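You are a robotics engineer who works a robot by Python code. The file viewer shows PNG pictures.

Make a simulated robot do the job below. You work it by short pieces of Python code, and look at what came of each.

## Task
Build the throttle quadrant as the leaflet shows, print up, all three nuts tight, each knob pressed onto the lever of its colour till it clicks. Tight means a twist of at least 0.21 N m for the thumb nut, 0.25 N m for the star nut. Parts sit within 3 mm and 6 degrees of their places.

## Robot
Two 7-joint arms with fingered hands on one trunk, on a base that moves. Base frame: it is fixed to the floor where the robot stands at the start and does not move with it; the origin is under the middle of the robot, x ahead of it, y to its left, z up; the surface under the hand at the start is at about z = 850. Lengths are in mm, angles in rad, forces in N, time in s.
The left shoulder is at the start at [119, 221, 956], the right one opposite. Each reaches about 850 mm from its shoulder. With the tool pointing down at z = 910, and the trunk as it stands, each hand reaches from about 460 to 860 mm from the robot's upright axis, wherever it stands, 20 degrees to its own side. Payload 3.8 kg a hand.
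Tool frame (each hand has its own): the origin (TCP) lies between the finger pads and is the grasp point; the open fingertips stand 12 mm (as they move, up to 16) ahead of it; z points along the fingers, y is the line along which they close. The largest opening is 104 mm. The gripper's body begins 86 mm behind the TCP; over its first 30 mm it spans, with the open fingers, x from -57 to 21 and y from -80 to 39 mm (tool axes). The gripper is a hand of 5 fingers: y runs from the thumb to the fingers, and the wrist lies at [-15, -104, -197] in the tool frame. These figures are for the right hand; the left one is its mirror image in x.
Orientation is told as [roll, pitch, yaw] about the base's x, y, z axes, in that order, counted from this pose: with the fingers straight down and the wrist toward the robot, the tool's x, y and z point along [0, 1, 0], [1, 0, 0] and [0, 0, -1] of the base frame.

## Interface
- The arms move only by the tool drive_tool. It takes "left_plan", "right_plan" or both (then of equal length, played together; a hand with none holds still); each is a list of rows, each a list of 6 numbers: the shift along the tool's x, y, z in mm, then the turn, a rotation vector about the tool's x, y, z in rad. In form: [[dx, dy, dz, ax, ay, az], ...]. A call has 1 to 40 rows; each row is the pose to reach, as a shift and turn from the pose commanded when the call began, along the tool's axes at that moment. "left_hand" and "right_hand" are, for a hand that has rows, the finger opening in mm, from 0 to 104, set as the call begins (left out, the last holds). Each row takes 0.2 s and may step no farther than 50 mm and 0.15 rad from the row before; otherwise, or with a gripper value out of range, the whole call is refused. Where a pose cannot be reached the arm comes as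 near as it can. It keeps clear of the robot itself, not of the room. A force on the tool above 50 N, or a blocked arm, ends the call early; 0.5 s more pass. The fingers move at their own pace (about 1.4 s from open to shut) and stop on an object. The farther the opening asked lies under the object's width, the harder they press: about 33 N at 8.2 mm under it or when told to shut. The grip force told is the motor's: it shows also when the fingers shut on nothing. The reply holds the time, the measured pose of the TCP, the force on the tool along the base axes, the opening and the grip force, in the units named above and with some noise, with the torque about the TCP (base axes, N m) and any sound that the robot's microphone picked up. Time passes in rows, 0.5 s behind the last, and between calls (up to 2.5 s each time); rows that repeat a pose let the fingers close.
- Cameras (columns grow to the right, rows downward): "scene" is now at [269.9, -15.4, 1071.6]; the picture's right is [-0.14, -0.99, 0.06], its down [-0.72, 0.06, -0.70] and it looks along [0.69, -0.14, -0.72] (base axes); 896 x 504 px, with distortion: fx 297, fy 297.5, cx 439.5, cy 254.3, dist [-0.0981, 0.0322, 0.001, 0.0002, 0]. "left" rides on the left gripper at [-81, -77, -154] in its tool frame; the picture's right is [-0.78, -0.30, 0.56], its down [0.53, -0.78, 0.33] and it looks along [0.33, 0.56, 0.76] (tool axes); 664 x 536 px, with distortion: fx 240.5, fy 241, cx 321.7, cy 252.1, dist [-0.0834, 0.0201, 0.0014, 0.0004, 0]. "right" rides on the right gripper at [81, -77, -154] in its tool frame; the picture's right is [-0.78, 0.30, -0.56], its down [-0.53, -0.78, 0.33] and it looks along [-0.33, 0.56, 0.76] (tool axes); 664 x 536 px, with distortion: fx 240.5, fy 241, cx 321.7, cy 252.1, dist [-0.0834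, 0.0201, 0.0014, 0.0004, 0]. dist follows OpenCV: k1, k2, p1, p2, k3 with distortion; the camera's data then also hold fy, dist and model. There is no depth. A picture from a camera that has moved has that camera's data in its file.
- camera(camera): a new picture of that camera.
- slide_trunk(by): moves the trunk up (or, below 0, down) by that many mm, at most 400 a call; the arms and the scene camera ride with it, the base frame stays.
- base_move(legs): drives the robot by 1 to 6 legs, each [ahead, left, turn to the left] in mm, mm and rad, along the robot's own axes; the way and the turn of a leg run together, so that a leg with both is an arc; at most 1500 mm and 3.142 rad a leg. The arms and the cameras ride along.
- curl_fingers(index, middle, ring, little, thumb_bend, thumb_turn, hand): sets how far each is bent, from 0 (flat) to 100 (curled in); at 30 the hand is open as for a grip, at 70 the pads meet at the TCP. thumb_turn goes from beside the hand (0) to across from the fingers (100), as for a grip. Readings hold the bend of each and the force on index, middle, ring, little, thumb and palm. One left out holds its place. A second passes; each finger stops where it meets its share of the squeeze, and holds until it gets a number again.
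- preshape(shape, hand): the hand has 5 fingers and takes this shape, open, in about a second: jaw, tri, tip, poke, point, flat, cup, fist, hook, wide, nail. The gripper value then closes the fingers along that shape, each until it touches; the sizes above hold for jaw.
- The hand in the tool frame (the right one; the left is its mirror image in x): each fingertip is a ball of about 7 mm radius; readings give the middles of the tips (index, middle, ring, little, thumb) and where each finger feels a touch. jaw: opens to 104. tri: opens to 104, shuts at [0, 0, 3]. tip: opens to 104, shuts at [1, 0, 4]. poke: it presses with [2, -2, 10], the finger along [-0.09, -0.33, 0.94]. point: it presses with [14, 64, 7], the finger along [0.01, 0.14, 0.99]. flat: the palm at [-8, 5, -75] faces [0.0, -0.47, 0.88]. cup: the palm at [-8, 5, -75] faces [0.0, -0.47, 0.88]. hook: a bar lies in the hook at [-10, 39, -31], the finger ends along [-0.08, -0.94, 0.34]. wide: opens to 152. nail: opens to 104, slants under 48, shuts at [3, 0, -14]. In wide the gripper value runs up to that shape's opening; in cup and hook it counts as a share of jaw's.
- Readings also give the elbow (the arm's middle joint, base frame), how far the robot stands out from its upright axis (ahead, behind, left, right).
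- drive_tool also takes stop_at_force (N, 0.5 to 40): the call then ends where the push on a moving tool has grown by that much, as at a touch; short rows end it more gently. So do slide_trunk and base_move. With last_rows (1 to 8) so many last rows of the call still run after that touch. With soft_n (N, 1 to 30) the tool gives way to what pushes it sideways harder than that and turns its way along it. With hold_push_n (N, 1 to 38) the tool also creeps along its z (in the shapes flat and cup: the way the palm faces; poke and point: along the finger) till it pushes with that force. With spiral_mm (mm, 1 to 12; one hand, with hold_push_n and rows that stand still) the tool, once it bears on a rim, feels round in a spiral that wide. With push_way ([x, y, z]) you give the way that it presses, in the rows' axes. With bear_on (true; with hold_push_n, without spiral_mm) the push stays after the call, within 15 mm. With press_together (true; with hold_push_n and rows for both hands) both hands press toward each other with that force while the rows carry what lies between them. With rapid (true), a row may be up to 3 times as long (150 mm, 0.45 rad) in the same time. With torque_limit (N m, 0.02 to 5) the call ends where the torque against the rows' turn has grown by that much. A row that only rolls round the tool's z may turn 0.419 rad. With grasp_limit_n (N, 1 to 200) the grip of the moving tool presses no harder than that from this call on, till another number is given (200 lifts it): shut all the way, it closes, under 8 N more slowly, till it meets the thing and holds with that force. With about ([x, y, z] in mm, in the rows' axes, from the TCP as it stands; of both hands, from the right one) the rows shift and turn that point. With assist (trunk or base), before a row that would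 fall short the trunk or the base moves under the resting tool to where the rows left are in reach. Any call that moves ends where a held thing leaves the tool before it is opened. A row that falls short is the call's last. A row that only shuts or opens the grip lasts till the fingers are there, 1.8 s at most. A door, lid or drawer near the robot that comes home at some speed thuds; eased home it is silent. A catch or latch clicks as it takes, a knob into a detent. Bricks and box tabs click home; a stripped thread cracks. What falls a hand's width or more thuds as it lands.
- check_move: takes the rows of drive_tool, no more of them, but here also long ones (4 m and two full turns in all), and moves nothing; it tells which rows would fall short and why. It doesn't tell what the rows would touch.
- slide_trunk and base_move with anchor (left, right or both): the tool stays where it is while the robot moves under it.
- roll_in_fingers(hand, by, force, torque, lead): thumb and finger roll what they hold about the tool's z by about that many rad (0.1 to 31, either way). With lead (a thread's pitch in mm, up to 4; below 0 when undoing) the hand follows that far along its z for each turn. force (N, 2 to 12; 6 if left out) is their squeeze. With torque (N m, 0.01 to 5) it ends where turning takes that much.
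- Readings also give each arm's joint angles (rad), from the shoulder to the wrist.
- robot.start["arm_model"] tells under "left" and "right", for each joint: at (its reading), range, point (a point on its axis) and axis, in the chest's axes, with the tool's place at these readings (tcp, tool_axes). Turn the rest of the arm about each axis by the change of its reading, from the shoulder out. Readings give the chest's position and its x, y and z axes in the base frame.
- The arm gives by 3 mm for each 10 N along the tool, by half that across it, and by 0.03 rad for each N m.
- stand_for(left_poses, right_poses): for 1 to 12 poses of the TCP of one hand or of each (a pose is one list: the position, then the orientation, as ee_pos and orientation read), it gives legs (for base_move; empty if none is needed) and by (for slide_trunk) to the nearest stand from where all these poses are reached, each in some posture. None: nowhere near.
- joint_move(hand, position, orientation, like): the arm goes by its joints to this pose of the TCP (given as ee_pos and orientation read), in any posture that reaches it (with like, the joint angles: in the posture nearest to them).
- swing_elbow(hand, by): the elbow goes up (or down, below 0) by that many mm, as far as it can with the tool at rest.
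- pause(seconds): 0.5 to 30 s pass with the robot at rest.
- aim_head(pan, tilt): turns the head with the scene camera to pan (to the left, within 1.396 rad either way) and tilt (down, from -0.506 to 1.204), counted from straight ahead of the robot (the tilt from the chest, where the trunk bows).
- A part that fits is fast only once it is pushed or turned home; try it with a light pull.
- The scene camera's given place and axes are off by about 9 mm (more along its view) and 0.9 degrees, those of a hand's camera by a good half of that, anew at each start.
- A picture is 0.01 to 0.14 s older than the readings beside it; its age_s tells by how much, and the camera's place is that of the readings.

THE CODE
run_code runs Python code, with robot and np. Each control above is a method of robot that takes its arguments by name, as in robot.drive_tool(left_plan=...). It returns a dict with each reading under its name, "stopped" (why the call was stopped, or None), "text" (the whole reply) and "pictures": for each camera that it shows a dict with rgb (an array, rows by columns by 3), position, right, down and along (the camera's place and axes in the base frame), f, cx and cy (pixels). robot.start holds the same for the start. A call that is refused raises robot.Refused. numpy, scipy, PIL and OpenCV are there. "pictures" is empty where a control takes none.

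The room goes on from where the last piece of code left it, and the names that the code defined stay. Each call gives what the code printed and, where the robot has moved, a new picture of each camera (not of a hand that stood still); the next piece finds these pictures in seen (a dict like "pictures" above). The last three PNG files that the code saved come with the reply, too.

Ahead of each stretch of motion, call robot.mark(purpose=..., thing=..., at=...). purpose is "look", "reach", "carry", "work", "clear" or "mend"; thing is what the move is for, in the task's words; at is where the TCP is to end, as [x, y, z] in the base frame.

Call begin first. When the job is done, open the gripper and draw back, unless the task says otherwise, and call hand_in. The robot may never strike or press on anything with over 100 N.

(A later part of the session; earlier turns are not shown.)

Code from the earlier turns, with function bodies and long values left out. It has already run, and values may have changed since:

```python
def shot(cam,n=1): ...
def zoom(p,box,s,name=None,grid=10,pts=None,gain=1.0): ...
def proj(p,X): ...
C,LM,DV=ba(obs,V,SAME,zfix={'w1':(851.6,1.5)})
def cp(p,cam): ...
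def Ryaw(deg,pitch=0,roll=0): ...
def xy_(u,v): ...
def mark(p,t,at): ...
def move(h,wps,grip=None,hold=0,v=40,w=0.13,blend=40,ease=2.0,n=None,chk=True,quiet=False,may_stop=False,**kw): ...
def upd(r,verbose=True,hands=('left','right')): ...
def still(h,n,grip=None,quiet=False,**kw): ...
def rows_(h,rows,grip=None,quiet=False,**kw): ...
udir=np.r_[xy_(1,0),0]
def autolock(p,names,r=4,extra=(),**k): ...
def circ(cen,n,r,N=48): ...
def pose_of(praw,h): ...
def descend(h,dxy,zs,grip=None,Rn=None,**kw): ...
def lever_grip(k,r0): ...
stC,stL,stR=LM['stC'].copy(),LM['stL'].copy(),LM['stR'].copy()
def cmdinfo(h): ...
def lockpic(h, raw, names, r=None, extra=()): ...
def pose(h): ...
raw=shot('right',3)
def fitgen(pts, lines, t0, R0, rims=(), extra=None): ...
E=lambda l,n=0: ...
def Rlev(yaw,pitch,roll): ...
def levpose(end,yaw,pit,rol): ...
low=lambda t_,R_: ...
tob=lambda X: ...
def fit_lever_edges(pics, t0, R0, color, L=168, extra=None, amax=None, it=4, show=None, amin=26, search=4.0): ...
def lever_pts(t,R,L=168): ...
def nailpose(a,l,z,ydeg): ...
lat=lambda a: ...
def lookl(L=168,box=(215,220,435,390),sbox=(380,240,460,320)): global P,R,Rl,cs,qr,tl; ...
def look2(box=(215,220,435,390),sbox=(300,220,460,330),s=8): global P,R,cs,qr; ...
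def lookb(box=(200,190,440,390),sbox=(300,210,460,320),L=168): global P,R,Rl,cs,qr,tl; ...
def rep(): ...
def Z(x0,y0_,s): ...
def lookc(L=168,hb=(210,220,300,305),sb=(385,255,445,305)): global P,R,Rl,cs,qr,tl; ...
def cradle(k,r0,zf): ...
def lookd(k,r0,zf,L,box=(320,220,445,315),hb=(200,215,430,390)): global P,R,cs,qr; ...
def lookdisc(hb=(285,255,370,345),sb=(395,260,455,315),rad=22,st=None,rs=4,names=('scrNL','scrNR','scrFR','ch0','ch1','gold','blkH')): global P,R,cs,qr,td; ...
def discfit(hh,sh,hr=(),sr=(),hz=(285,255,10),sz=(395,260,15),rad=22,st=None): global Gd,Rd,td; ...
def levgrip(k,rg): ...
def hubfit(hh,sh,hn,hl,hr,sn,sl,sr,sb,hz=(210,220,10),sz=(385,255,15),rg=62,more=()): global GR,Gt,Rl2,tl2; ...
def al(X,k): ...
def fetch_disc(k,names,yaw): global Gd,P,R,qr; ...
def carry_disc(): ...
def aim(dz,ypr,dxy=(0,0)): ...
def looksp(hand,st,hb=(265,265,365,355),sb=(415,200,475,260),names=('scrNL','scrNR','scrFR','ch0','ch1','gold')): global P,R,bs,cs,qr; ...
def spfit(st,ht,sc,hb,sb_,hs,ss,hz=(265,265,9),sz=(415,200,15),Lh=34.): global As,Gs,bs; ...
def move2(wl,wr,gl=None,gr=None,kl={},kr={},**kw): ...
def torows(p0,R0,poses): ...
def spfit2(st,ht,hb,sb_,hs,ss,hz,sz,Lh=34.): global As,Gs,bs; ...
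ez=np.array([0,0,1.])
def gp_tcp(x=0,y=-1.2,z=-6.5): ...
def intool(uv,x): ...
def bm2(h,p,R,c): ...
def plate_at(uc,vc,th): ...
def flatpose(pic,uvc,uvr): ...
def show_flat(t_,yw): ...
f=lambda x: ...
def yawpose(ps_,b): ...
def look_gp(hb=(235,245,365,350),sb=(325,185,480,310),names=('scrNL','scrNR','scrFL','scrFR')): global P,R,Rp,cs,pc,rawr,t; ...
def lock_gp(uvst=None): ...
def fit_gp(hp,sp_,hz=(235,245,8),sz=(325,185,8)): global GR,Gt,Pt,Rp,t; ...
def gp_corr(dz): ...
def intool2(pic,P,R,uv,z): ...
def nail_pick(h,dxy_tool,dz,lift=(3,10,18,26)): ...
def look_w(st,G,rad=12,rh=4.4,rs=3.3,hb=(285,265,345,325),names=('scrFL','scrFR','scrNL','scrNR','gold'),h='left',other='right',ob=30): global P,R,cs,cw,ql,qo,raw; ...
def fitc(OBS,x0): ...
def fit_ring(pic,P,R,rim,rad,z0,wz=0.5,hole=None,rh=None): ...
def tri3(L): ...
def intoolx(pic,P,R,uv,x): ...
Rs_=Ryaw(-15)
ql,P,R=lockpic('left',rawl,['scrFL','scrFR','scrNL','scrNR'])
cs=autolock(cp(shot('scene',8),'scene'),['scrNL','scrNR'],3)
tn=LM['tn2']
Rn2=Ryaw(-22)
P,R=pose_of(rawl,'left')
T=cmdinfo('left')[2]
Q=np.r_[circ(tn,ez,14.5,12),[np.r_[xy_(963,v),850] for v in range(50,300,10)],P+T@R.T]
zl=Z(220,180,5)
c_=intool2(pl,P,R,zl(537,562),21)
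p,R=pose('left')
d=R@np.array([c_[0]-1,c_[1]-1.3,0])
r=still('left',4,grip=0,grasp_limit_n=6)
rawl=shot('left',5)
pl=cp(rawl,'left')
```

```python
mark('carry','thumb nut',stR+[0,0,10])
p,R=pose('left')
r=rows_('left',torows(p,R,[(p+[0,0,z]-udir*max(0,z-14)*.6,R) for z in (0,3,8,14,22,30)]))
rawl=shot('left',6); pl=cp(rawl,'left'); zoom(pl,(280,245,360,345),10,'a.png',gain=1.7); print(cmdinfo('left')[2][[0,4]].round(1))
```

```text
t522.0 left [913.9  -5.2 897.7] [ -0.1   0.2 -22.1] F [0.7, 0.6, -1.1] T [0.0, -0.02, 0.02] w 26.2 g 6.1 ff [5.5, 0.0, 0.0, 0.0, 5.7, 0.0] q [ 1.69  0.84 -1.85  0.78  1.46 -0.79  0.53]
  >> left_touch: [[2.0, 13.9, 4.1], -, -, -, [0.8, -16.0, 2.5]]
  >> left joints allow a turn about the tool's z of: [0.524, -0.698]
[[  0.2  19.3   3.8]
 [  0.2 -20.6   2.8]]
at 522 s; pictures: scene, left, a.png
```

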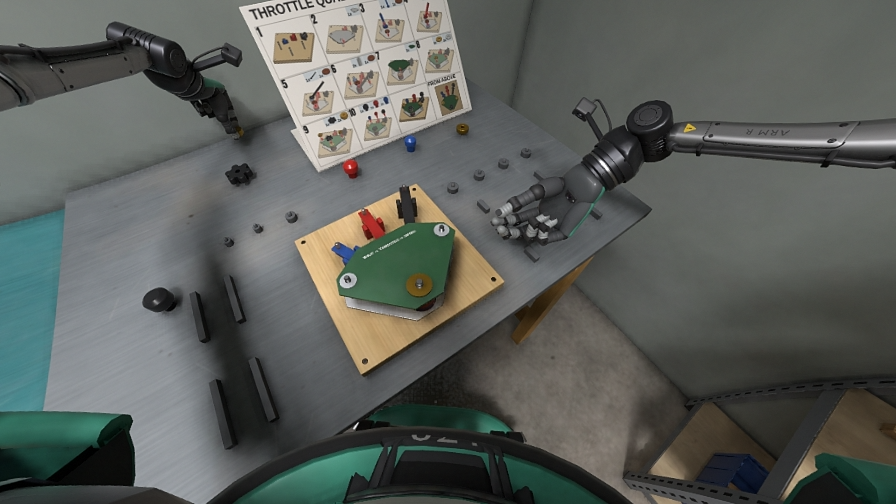

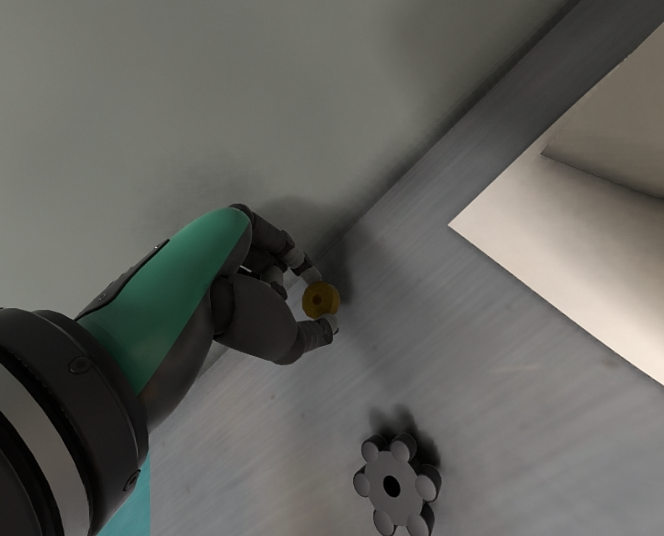

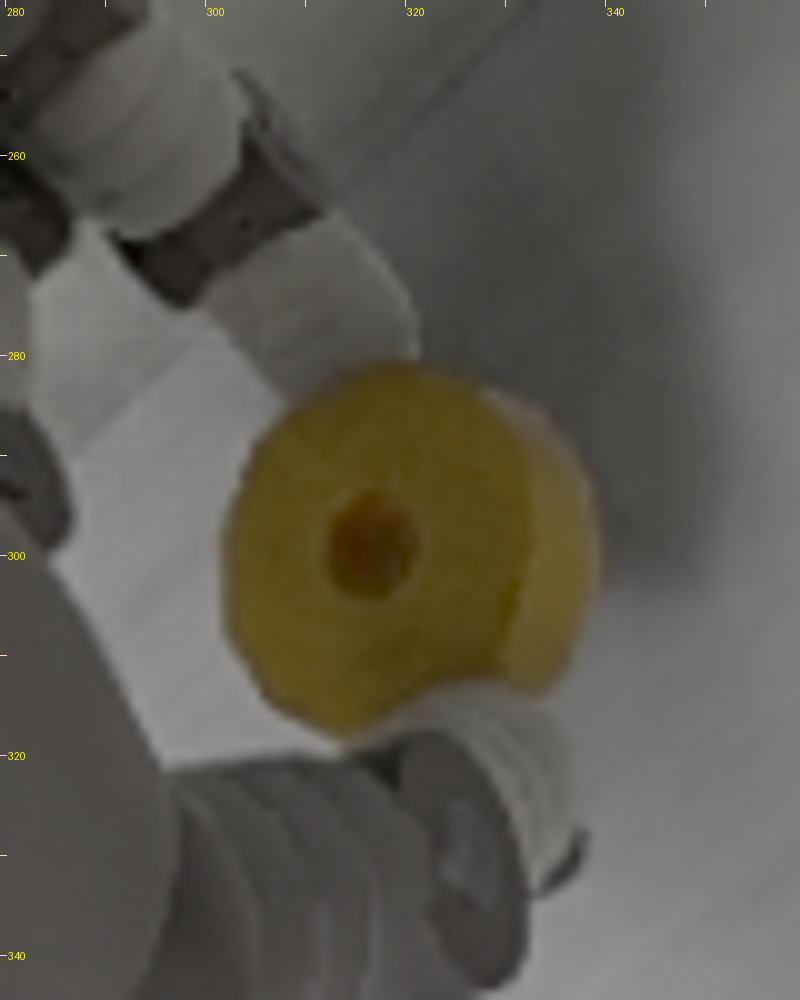

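```python
P,R=pose_of(rawl,'left'); Gn=intool2(pl,P,R,(316.7,299.0),0.3); print(Gn)
p,R=pose('left'); tgt=stR+[0,0,14]-Rs_@Gn-[0,-0.3,-0.7]
r=move('left',[([810,35,945],Rn2),([640,50,975],Rn2),(tgt+[0,0,22],Rs_),(tgt,Rs_)],v=40,blend=35,hold=2)
def look_n(st,G,rad=14.7,rh=4.3,th=10,rs=3.3,hb=(290,268,350,328),names=('scrFL','scrFR','scrNL','scrNR'),h='left',other='right',ob=30,sn=('scrNL','scrNR'),on=('scrFR','scrFL','scrNR'),N=None):
    global ql,P,R,cw,qo,cs,raw
    raw=shot(h,6); ql,P,R=lockpic(h,raw,list(names)); cw=P+R@G; n=R[:,2] if N is None else R@N; print('bottom centre - tip',(cw+th*n-st).round(2),'true-cmd',(P-pose(h)[0]).round(2))
    Q=np.r_[circ(cw,-n,rad,24),circ(cw+th*n,-n,rad,24),circ(cw,-n,rh,12),circ(st,ez,rs,10),circ(np.r_[st[:2],913],ez,12,20)]
    zoom(ql,hb,15 if hb[2]-hb[0]<=60 else 11,'a.png',gain=1.7,pts=proj(ql,Q))
    cs=autolock(cp(shot('scene',8),'scene'),list(sn),3); c_=proj(cs,st)[0].round().astype(int)
    zoom(cs,(c_[0]-24,c_[1]-28,c_[0]+24,c_[1]+16),17,'b.png',gain=1.6,pts=proj(cs,Q))
    if other:
        ro=shot(other,8); qo,_,_=lockpic(other,ro,list(on)); c_=proj(qo,st)[0].round().astype(int)
        zoom(qo,(c_[0]-ob,c_[1]-ob,c_[0]+ob,c_[1]+ob),13,'c.png',gain=1.6,pts=proj(qo,Q))
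look_n(stR,Gn)
```

```text
[1.73 1.03 0.3 ]
t526.3 left [ 372.7 -132.7  942.2] [ -0.2   0.2 -15.2] F [1.6, -0.4, 1.9] T [0.01, -0.02, 0.0] w 22.8 g 5.6 ff [5.6, 0.1, 0.1, 0.0, 4.8, 0.0] q [ 1.89  0.36 -1.81  2.08  1.17 -1.75  2.28]
  >> left_mean force: [0.23, -0.32, 1.71]
  >> left_touch: [[0.9, 14.8, 2.9], -, -, -, [3.1, -15.8, 3.4]]
  >> right_mean force: [-0.08, 0.01, 0.25]
  >> left joints allow a turn about the tool's z of: [4.887, -0.873]
relock [-0.5 -1.   0.5] [-0.   -0.    0.02] res 0.17
bottom centre - tip [ 0.41 -0.42  7.89] true-cmd [ 0.47 -0.92  2.39]
relock [-0.1 -0.1  0.2] [-0.04  0.   -0.06] res 0.05
relock [ 2.9 -1.3  2.2] [ 0.01 -0.03 -0.03] res 0.3
at 526 s; pictures: scene, left, a.png, b.png, c.png
```

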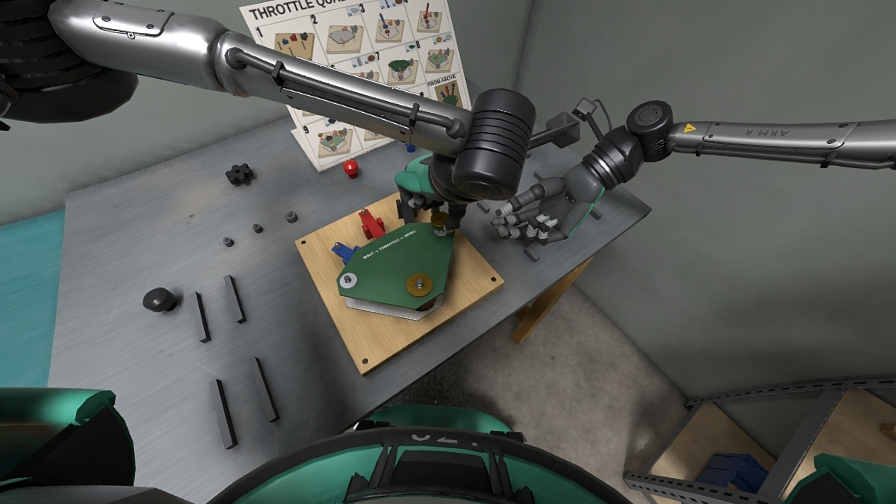

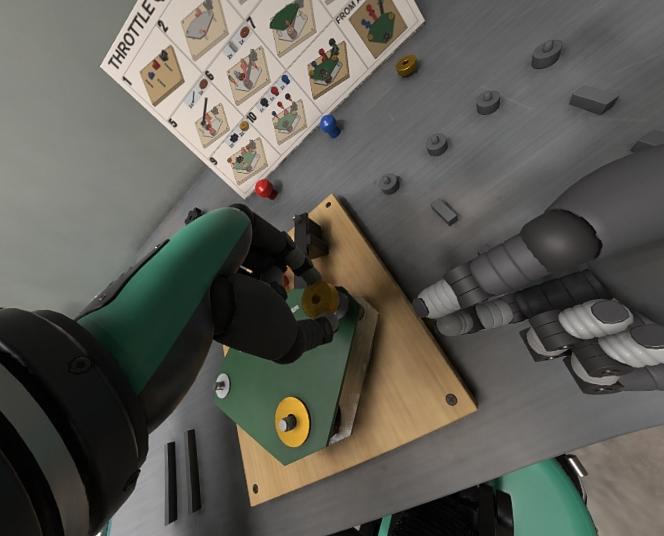

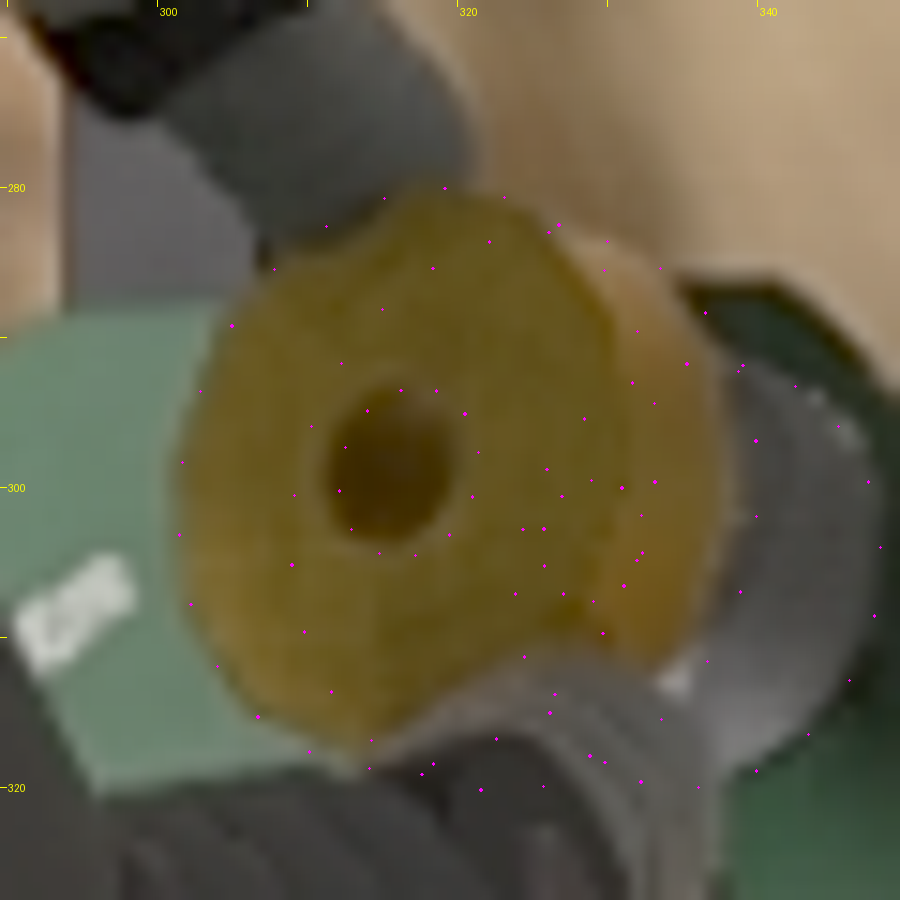

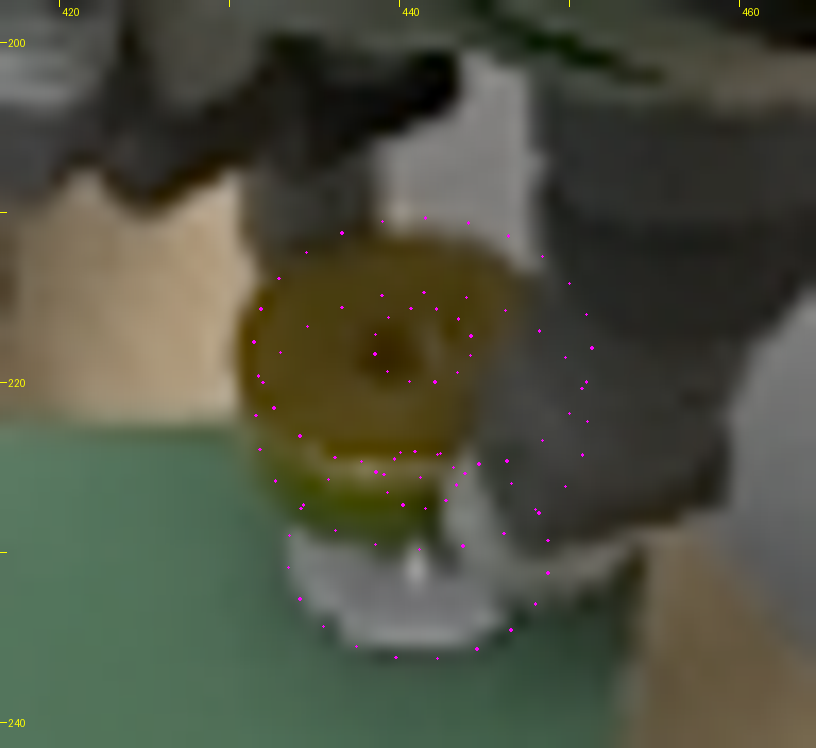

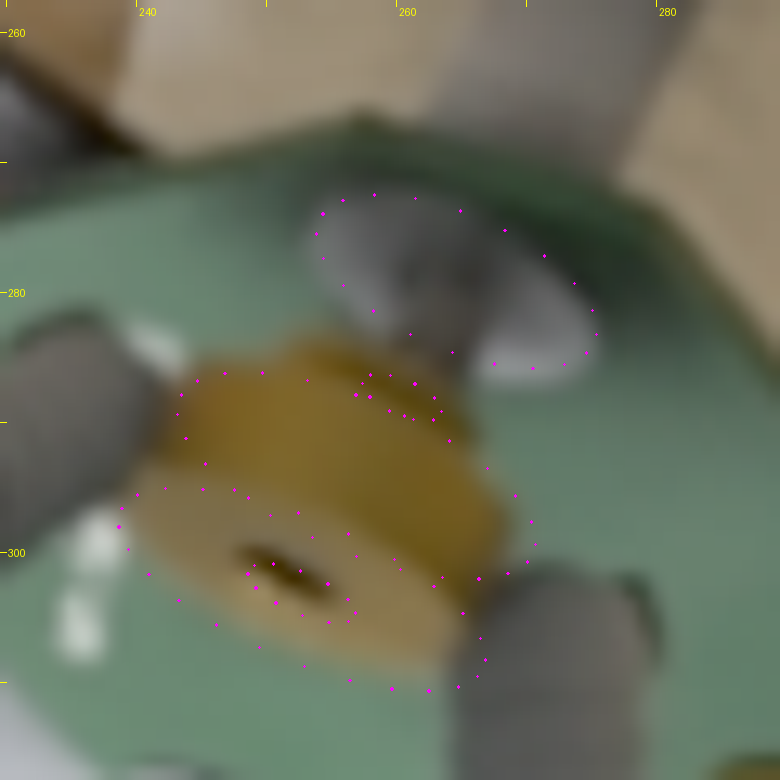

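```python
X_,res=tri3([(ql,(315.3,298.2),1),(cs,(439.6,218.3),1),(qo,(251.3,302.1),1)]); print(X_-stR,res,'in tool',(X_-P)@R)
print(cmdinfo('left')[2][[0,4]].round(1),pose('left')[0])
Q=np.r_[circ(X_,ez,14.7,24),circ(X_-[0,0,10],ez,14.7,24),circ(X_-[0,0,16],ez,9,20),circ(stR,ez,3.3,10),circ(np.r_[stR[:2],913],ez,4,10)]
zoom(qo,(232,268,282,315),19,'c.png',gain=1.9,pts=proj(qo,Q)); zoom(qo,(232,268,282,315),19,'b.png',gain=2.2)
```

```text
[ 2.5   0.87 16.69] [-0.11  0.21  0.19 -0.3  -0.04 -0.21] in tool [3.5  2.69 1.49]
[[ -0.   19.    3.9]
 [ -0.1 -20.1   2.7]] [ 371.3  -131.48  939.62]
at 526 s; pictures: c.png, b.png
```

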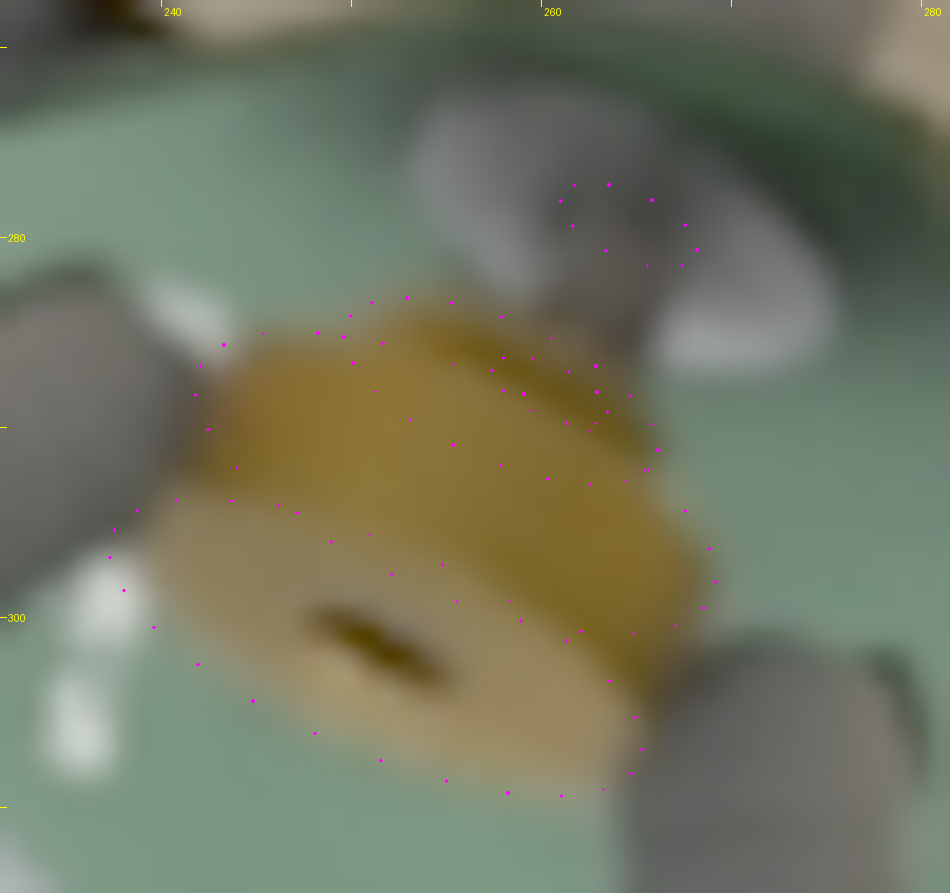

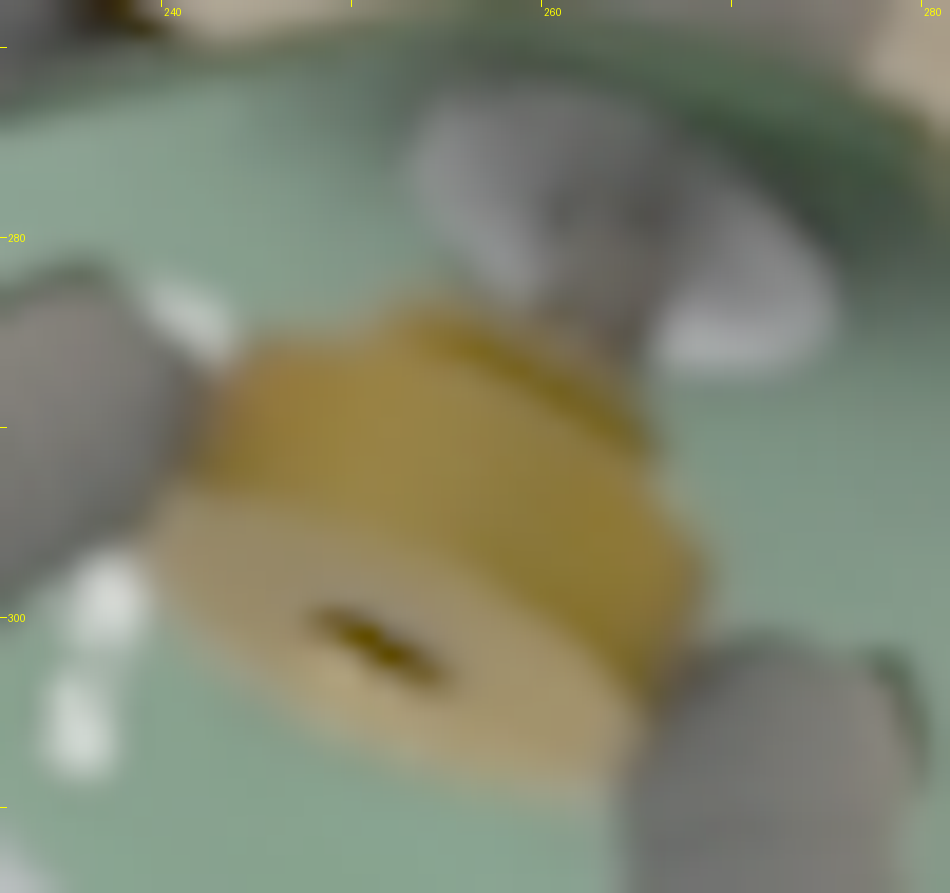

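```python
r=descend('left',(-2.0,-0.2),[-3.5,-3.5,-2.5,-1.5,-0.5,0.5,1.5,2.5,3.5,4.5],stop_at_force=2.5)
Gn=(X_-P)@R
look_n(stR,Gn,th=16)
```

```text
t528.7 left [ 370.5 -132.9  937.2] [ -0.1   0.2 -15.3] F [1.6, -1.6, -2.5] T [-0.01, 0.03, -0.01] w 24.6 g 6.1 ff [6.4, 0.1, 0.0, 0.0, 4.6, 0.0] q [ 1.92  0.34 -1.82  2.08  1.19 -1.74  2.29]
  >> left_touch: [[1.4, 13.4, 4.3], -, -, -, [2.1, -15.1, 3.1]]
  >> left joints allow a turn about the tool's z of: [4.887, -0.873]
  >> stopped in row 9 (left hand): the force on the tool changed by as much as was asked; the commanded pose now lies on the row's line, as far along as the tool got
relock [ 0.3 -1.1  0.7] [-0.01 -0.01  0.01] res 0.22
bottom centre - tip [-0.05 -0.18 -4.05] true-cmd [ 0.05 -1.63 -0.4 ]
relock [-0.1 -0.1  0.1] [-0.07  0.03  0.01] res 0.03
relock [ 1.2 -0.8  1.2] [ 0.01 -0.01 -0.01] res 0.27
at 529 s; pictures: scene, left, a.png, b.png, c.png
```

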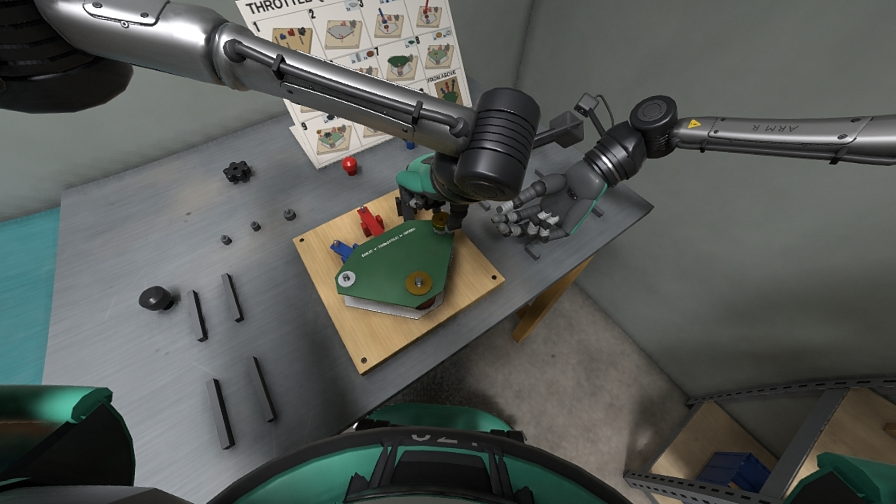

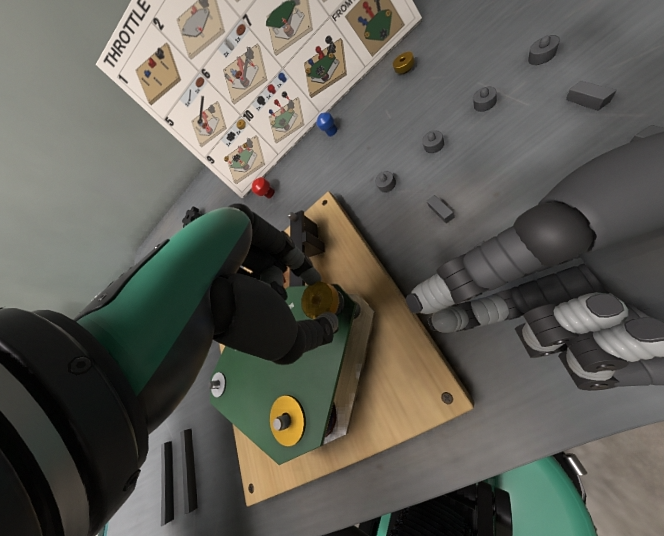

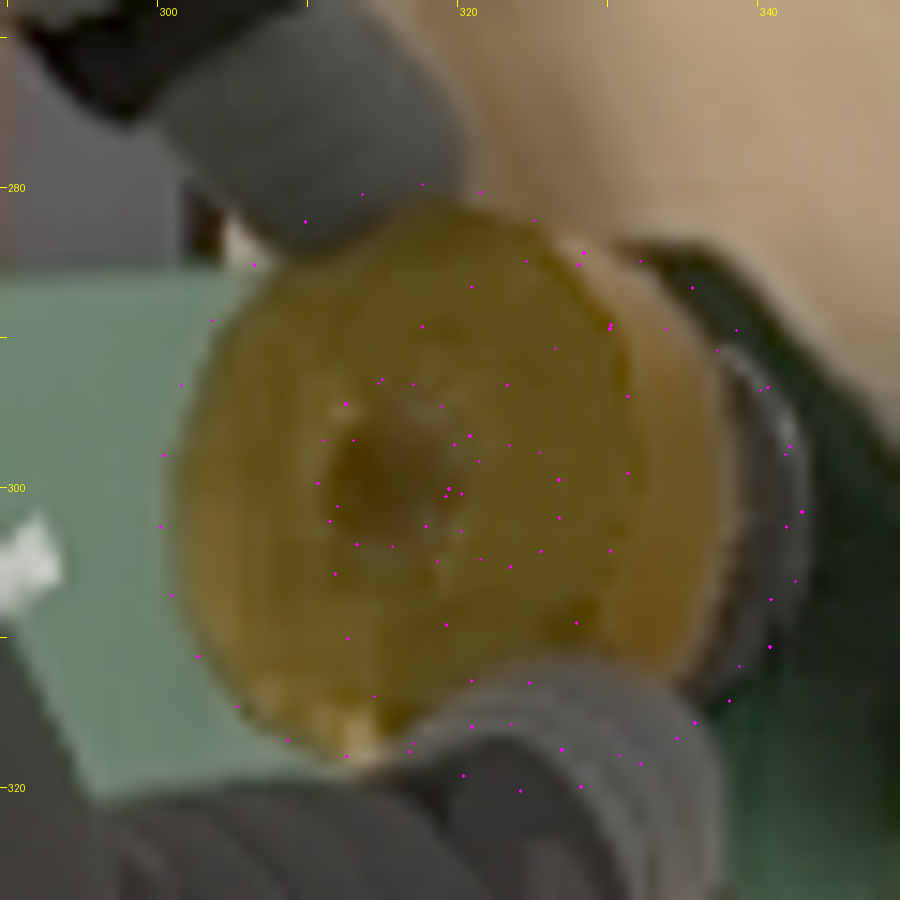

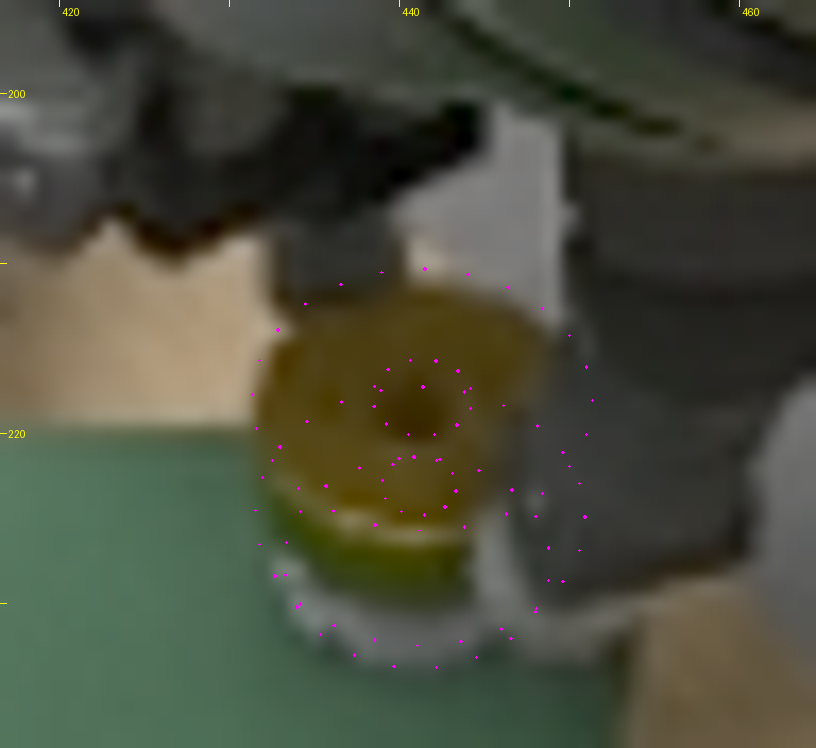

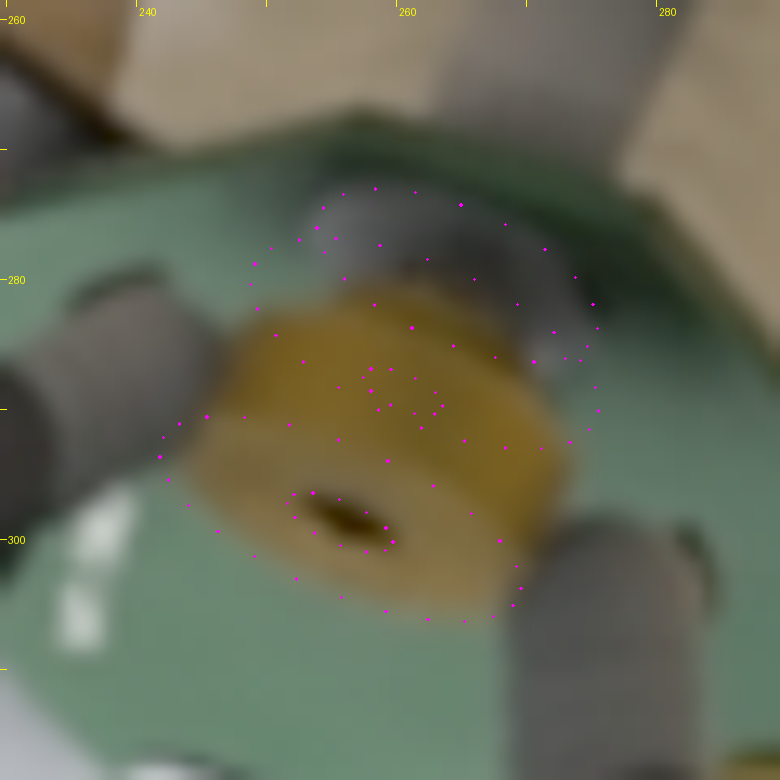

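```python
X0,res=tri3([(ql,(315.7,299.0),1),(cs,(440.8,218.7),1),(qo,(256.2,298.6),1)]); print(X0-stR,res,'in tool',(X0-P)@R)
g=(np.r_[stR[:2],X0[2]]-P)@R
mark('work','thumb nut',stR+[0,0,4])
p,R_=pose('left'); d=R_@np.array([g[0]-1,g[1]-1.3,g[2]+1.3])
r=rows_('left',torows(p,R_,[(p,R_),(p+d*.5,R_),(p+d,R_)]),grip=33)
r=robot.roll_in_fingers(hand='left',by=6.3,force=5,torque=0.1,lead=2); upd(r,True,('left',))
look_n(stR,np.array([1,1.3,-1.3]),th=10)
```

```text
[-0.16  0.3  11.18] [-0.24  0.22  0.39 -0.25 -0.05 -0.3 ] in tool [3.91 2.4  2.26]
t530.6 left [ 371.9 -130.3  934.3] [ -0.1   0.3 -15.3] F [-1.0, -0.5, -0.1] T [0.01, -0.02, 0.02] w 31.8 g 0.0 ff [0.0, 0.0, 0.1, 0.1, 0.1, 0.0] q [ 1.92  0.36 -1.83  2.09  1.18 -1.74  2.29]
  >> left joints allow a turn about the tool's z of: [4.887, -0.873]
t555.0 left [ 370.4 -129.8  931.6] [ -0.1   0.3 -15.3] F [-0.4, -0.5, -0.1] T [0.02, -0.02, 0.03] w 33.4 g 0.1 ff [0.0, 0.0, 0.0, 0.0, 0.0, 0.0] q [ 1.92  0.35 -1.83  2.09  1.18 -1.74  2.29]
  >> left_mean force: [-0.19, 0.28, 0.12]
  >> right_mean force: [0.0, -0.09, 0.06]
  >> fingers rolled: 6.283
  >> strokes: 11
relock [-0.4 -1.   0.5] [-0.    0.   -0.01] res 0.15
bottom centre - tip [-0.13  1.32  0.07] true-cmd [-0.16 -0.32  0.67]
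relock [-0.1  0.   0.4] [-0.06  0.02 -0.01] res 0.07
relock [ 1.1 -0.8  1.3] [ 0.01 -0.01 -0.  ] res 0.33
at 555 s; pictures: scene, left, a.png, b.png, c.png
```

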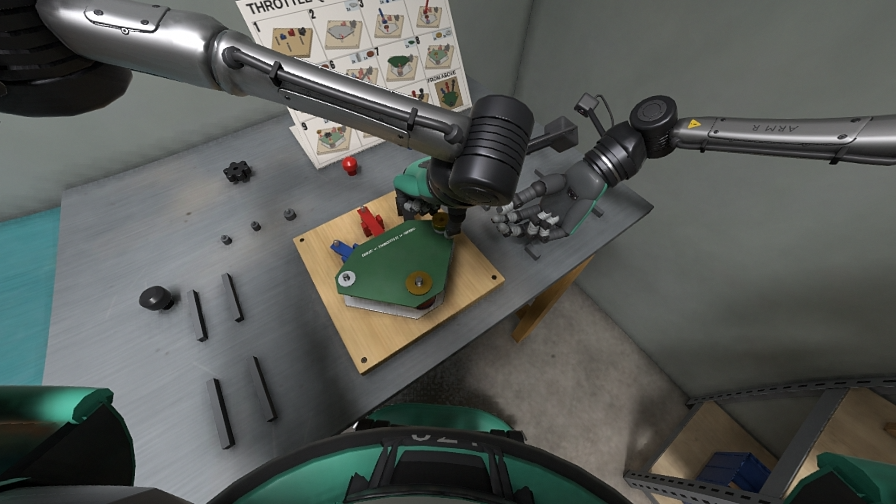

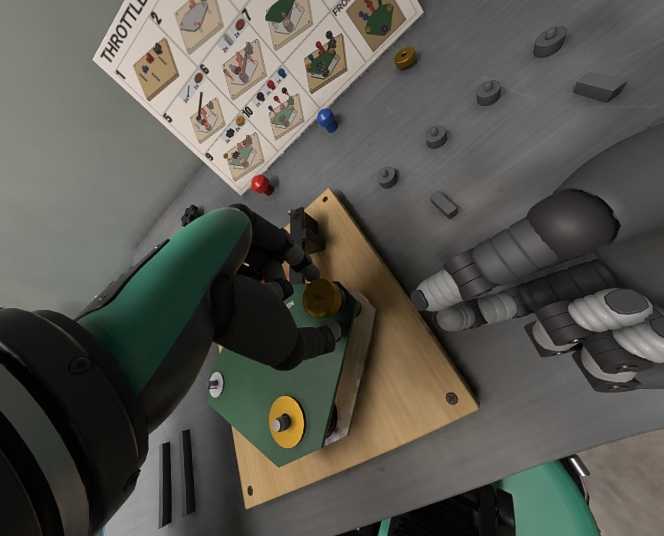

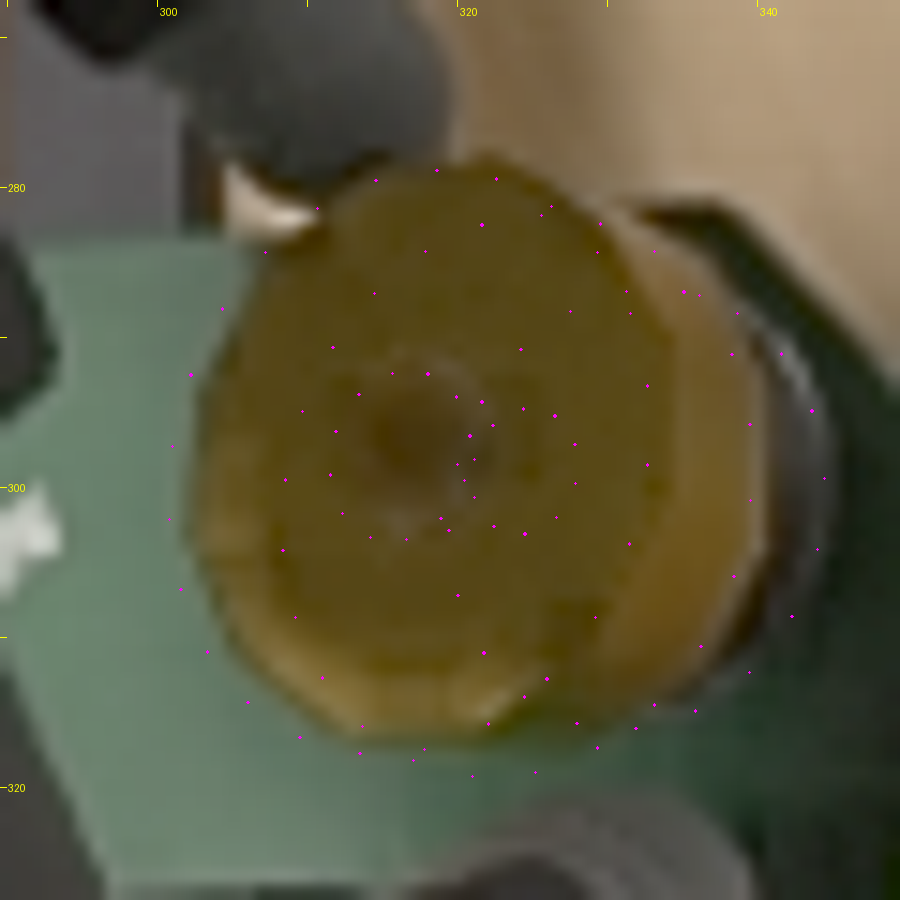

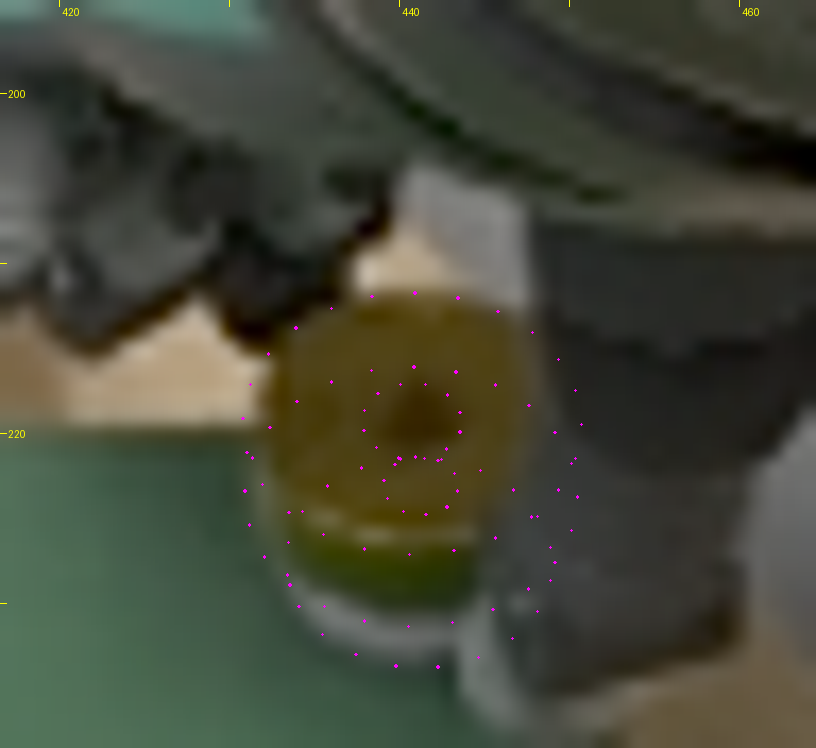

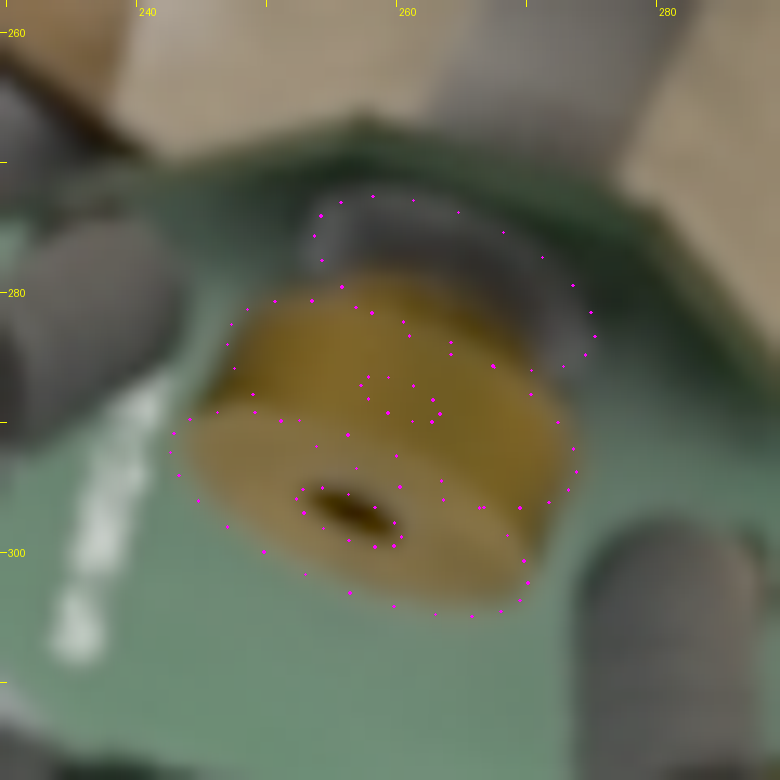

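```python
def nut_top(uvs):
    X_,res=tri3(uvs); return X_,res
X1,res=tri3([(ql,(317.2,296.8),1),(cs,(441.2,219.0),1),(qo,(256.6,296.8),1)]); print(X1-stR,res)
r=robot.roll_in_fingers(hand='left',by=17,force=5,torque=0.1,lead=1.9); upd(r,True,('left',))
look_n(stR,np.array([0,1.5,-1.3]),th=10)
```

```text
[-0.11  0.21  9.92] [ 0.04  0.13  0.1  -0.05 -0.18 -0.04]
t610.7 left [ 371.1 -131.1  927.2] [ -0.1   0.3 -15.3] F [0.2, 0.3, 0.3] T [-0.04, 0.01, 0.01] w 32.2 g 0.1 ff [0.1, 0.0, 0.0, 0.1, 0.0, 0.0] q [ 1.9   0.35 -1.84  2.09  1.16 -1.73  2.3 ]
  >> left_mean force: [-0.14, 0.06, 0.01]
  >> right_mean force: [0.06, 0.07, 0.04]
  >> fingers rolled: 16.982
  >> strokes: 27
relock [ 0.2 -1.2 -0.5] [-0.01 -0.    0.01] res 0.15
bottom centre - tip [ 0.06 -0.22 -4.68] true-cmd [ 0.22 -0.83  0.91]
relock [-0.1 -0.   0.3] [-0.06  0.01 -0.01] res 0.06
relock [ 1.1 -0.8  1.3] [ 0.01 -0.01 -0.  ] res 0.32
at 611 s; pictures: scene, left, a.png, b.png, c.png
```

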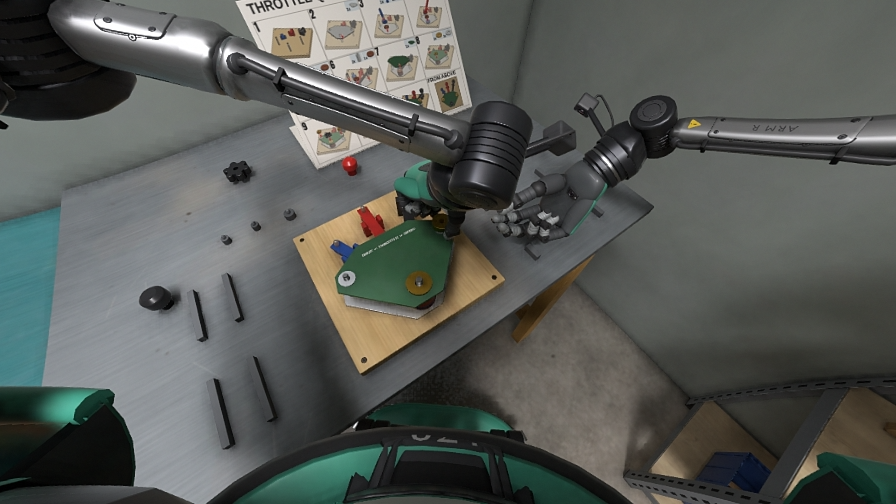

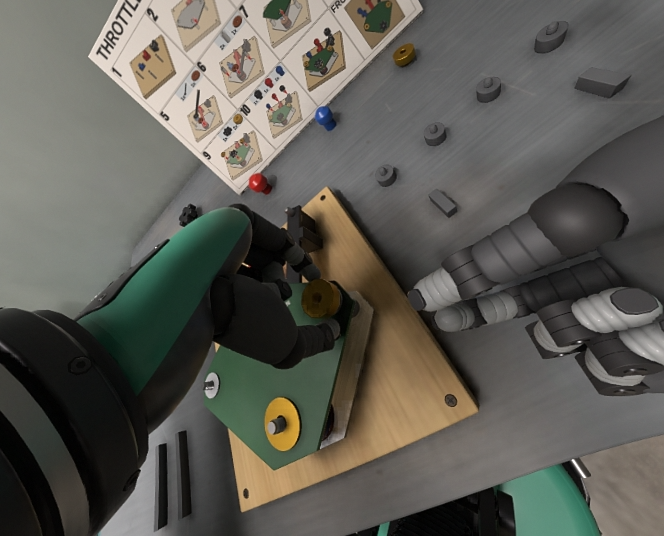

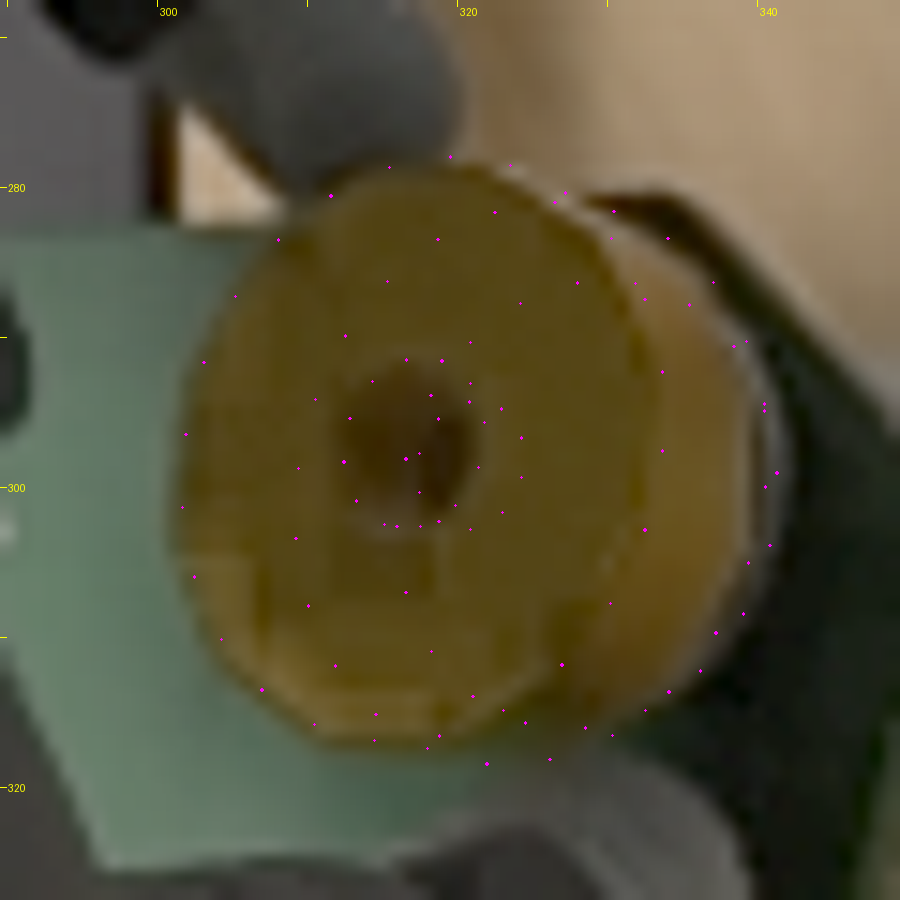

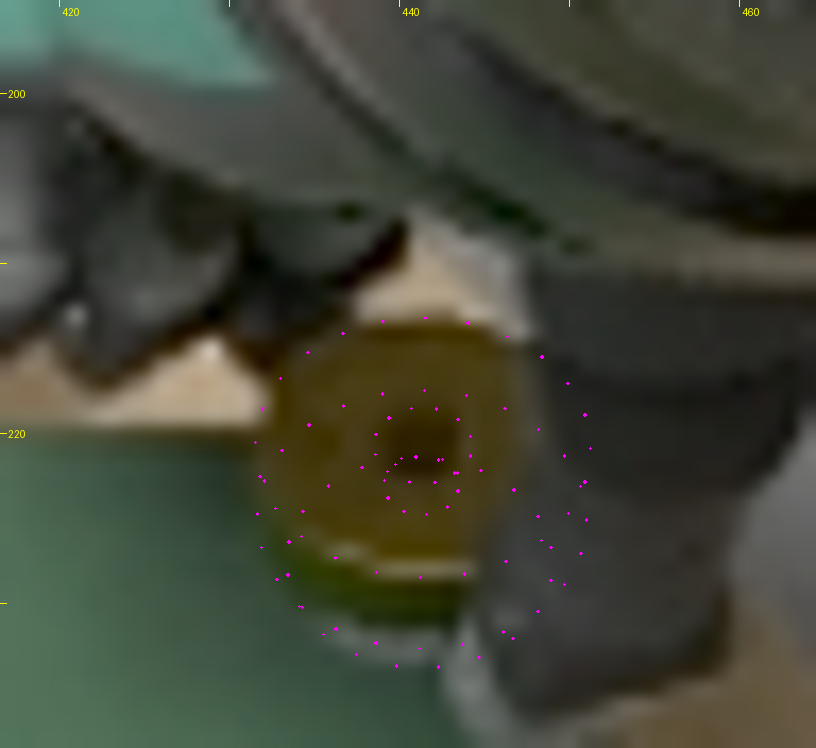

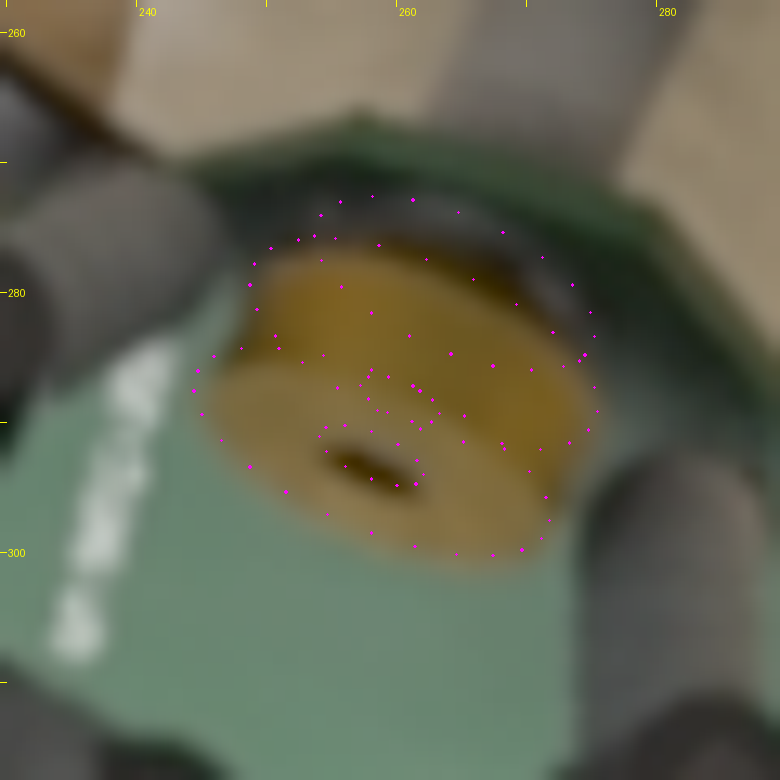

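```python
X2,res=tri3([(ql,(316.5,297.5),1),(cs,(441.3,220.6),1),(qo,(258.2,293.7),1)]); print(X2-stR,res)
r=robot.roll_in_fingers(hand='left',by=12,force=5,torque=0.1,lead=1.0); upd(r,True,('left',))
look_n(stR,np.array([0,1.5,-1.8]),th=10)
```

```text
[-0.38  0.11  6.22] [-0.08  0.04  0.17  0.01 -0.04 -0.08]
t656.1 left [ 379.9 -105.8  926.5] [ 0.6 -0.3  5.7] F [0.6, -0.3, 0.1] T [0.05, -0.01, -0.01] w 47.6 g 0.0 ff [0.0, 0.0, 0.0, 0.0, 0.1, 0.0] q [ 2.02  0.27 -1.93  2.02  1.43 -1.77  2.62]
  >> fingers rolled: 1.187
  >> strokes: 2
  >> stopped: it turns too hard, or the strokes slip, at about 0.06 N m
relock [-0.  -3.3 -0.2] [-0.03 -0.   -0.  ] res 0.23
bottom centre - tip [ 8.82 23.09 -6.15] true-cmd [ 0.06 -2.03  0.08]
relock [-0.1 -0.1  0.3] [-0.08  0.02 -0.01] res 0.05
relock [ 1.3 -1.1  1.1] [ 0.01 -0.01 -0.01] res 0.34
at 656 s; pictures: scene, left, a.png, b.png, c.png
```

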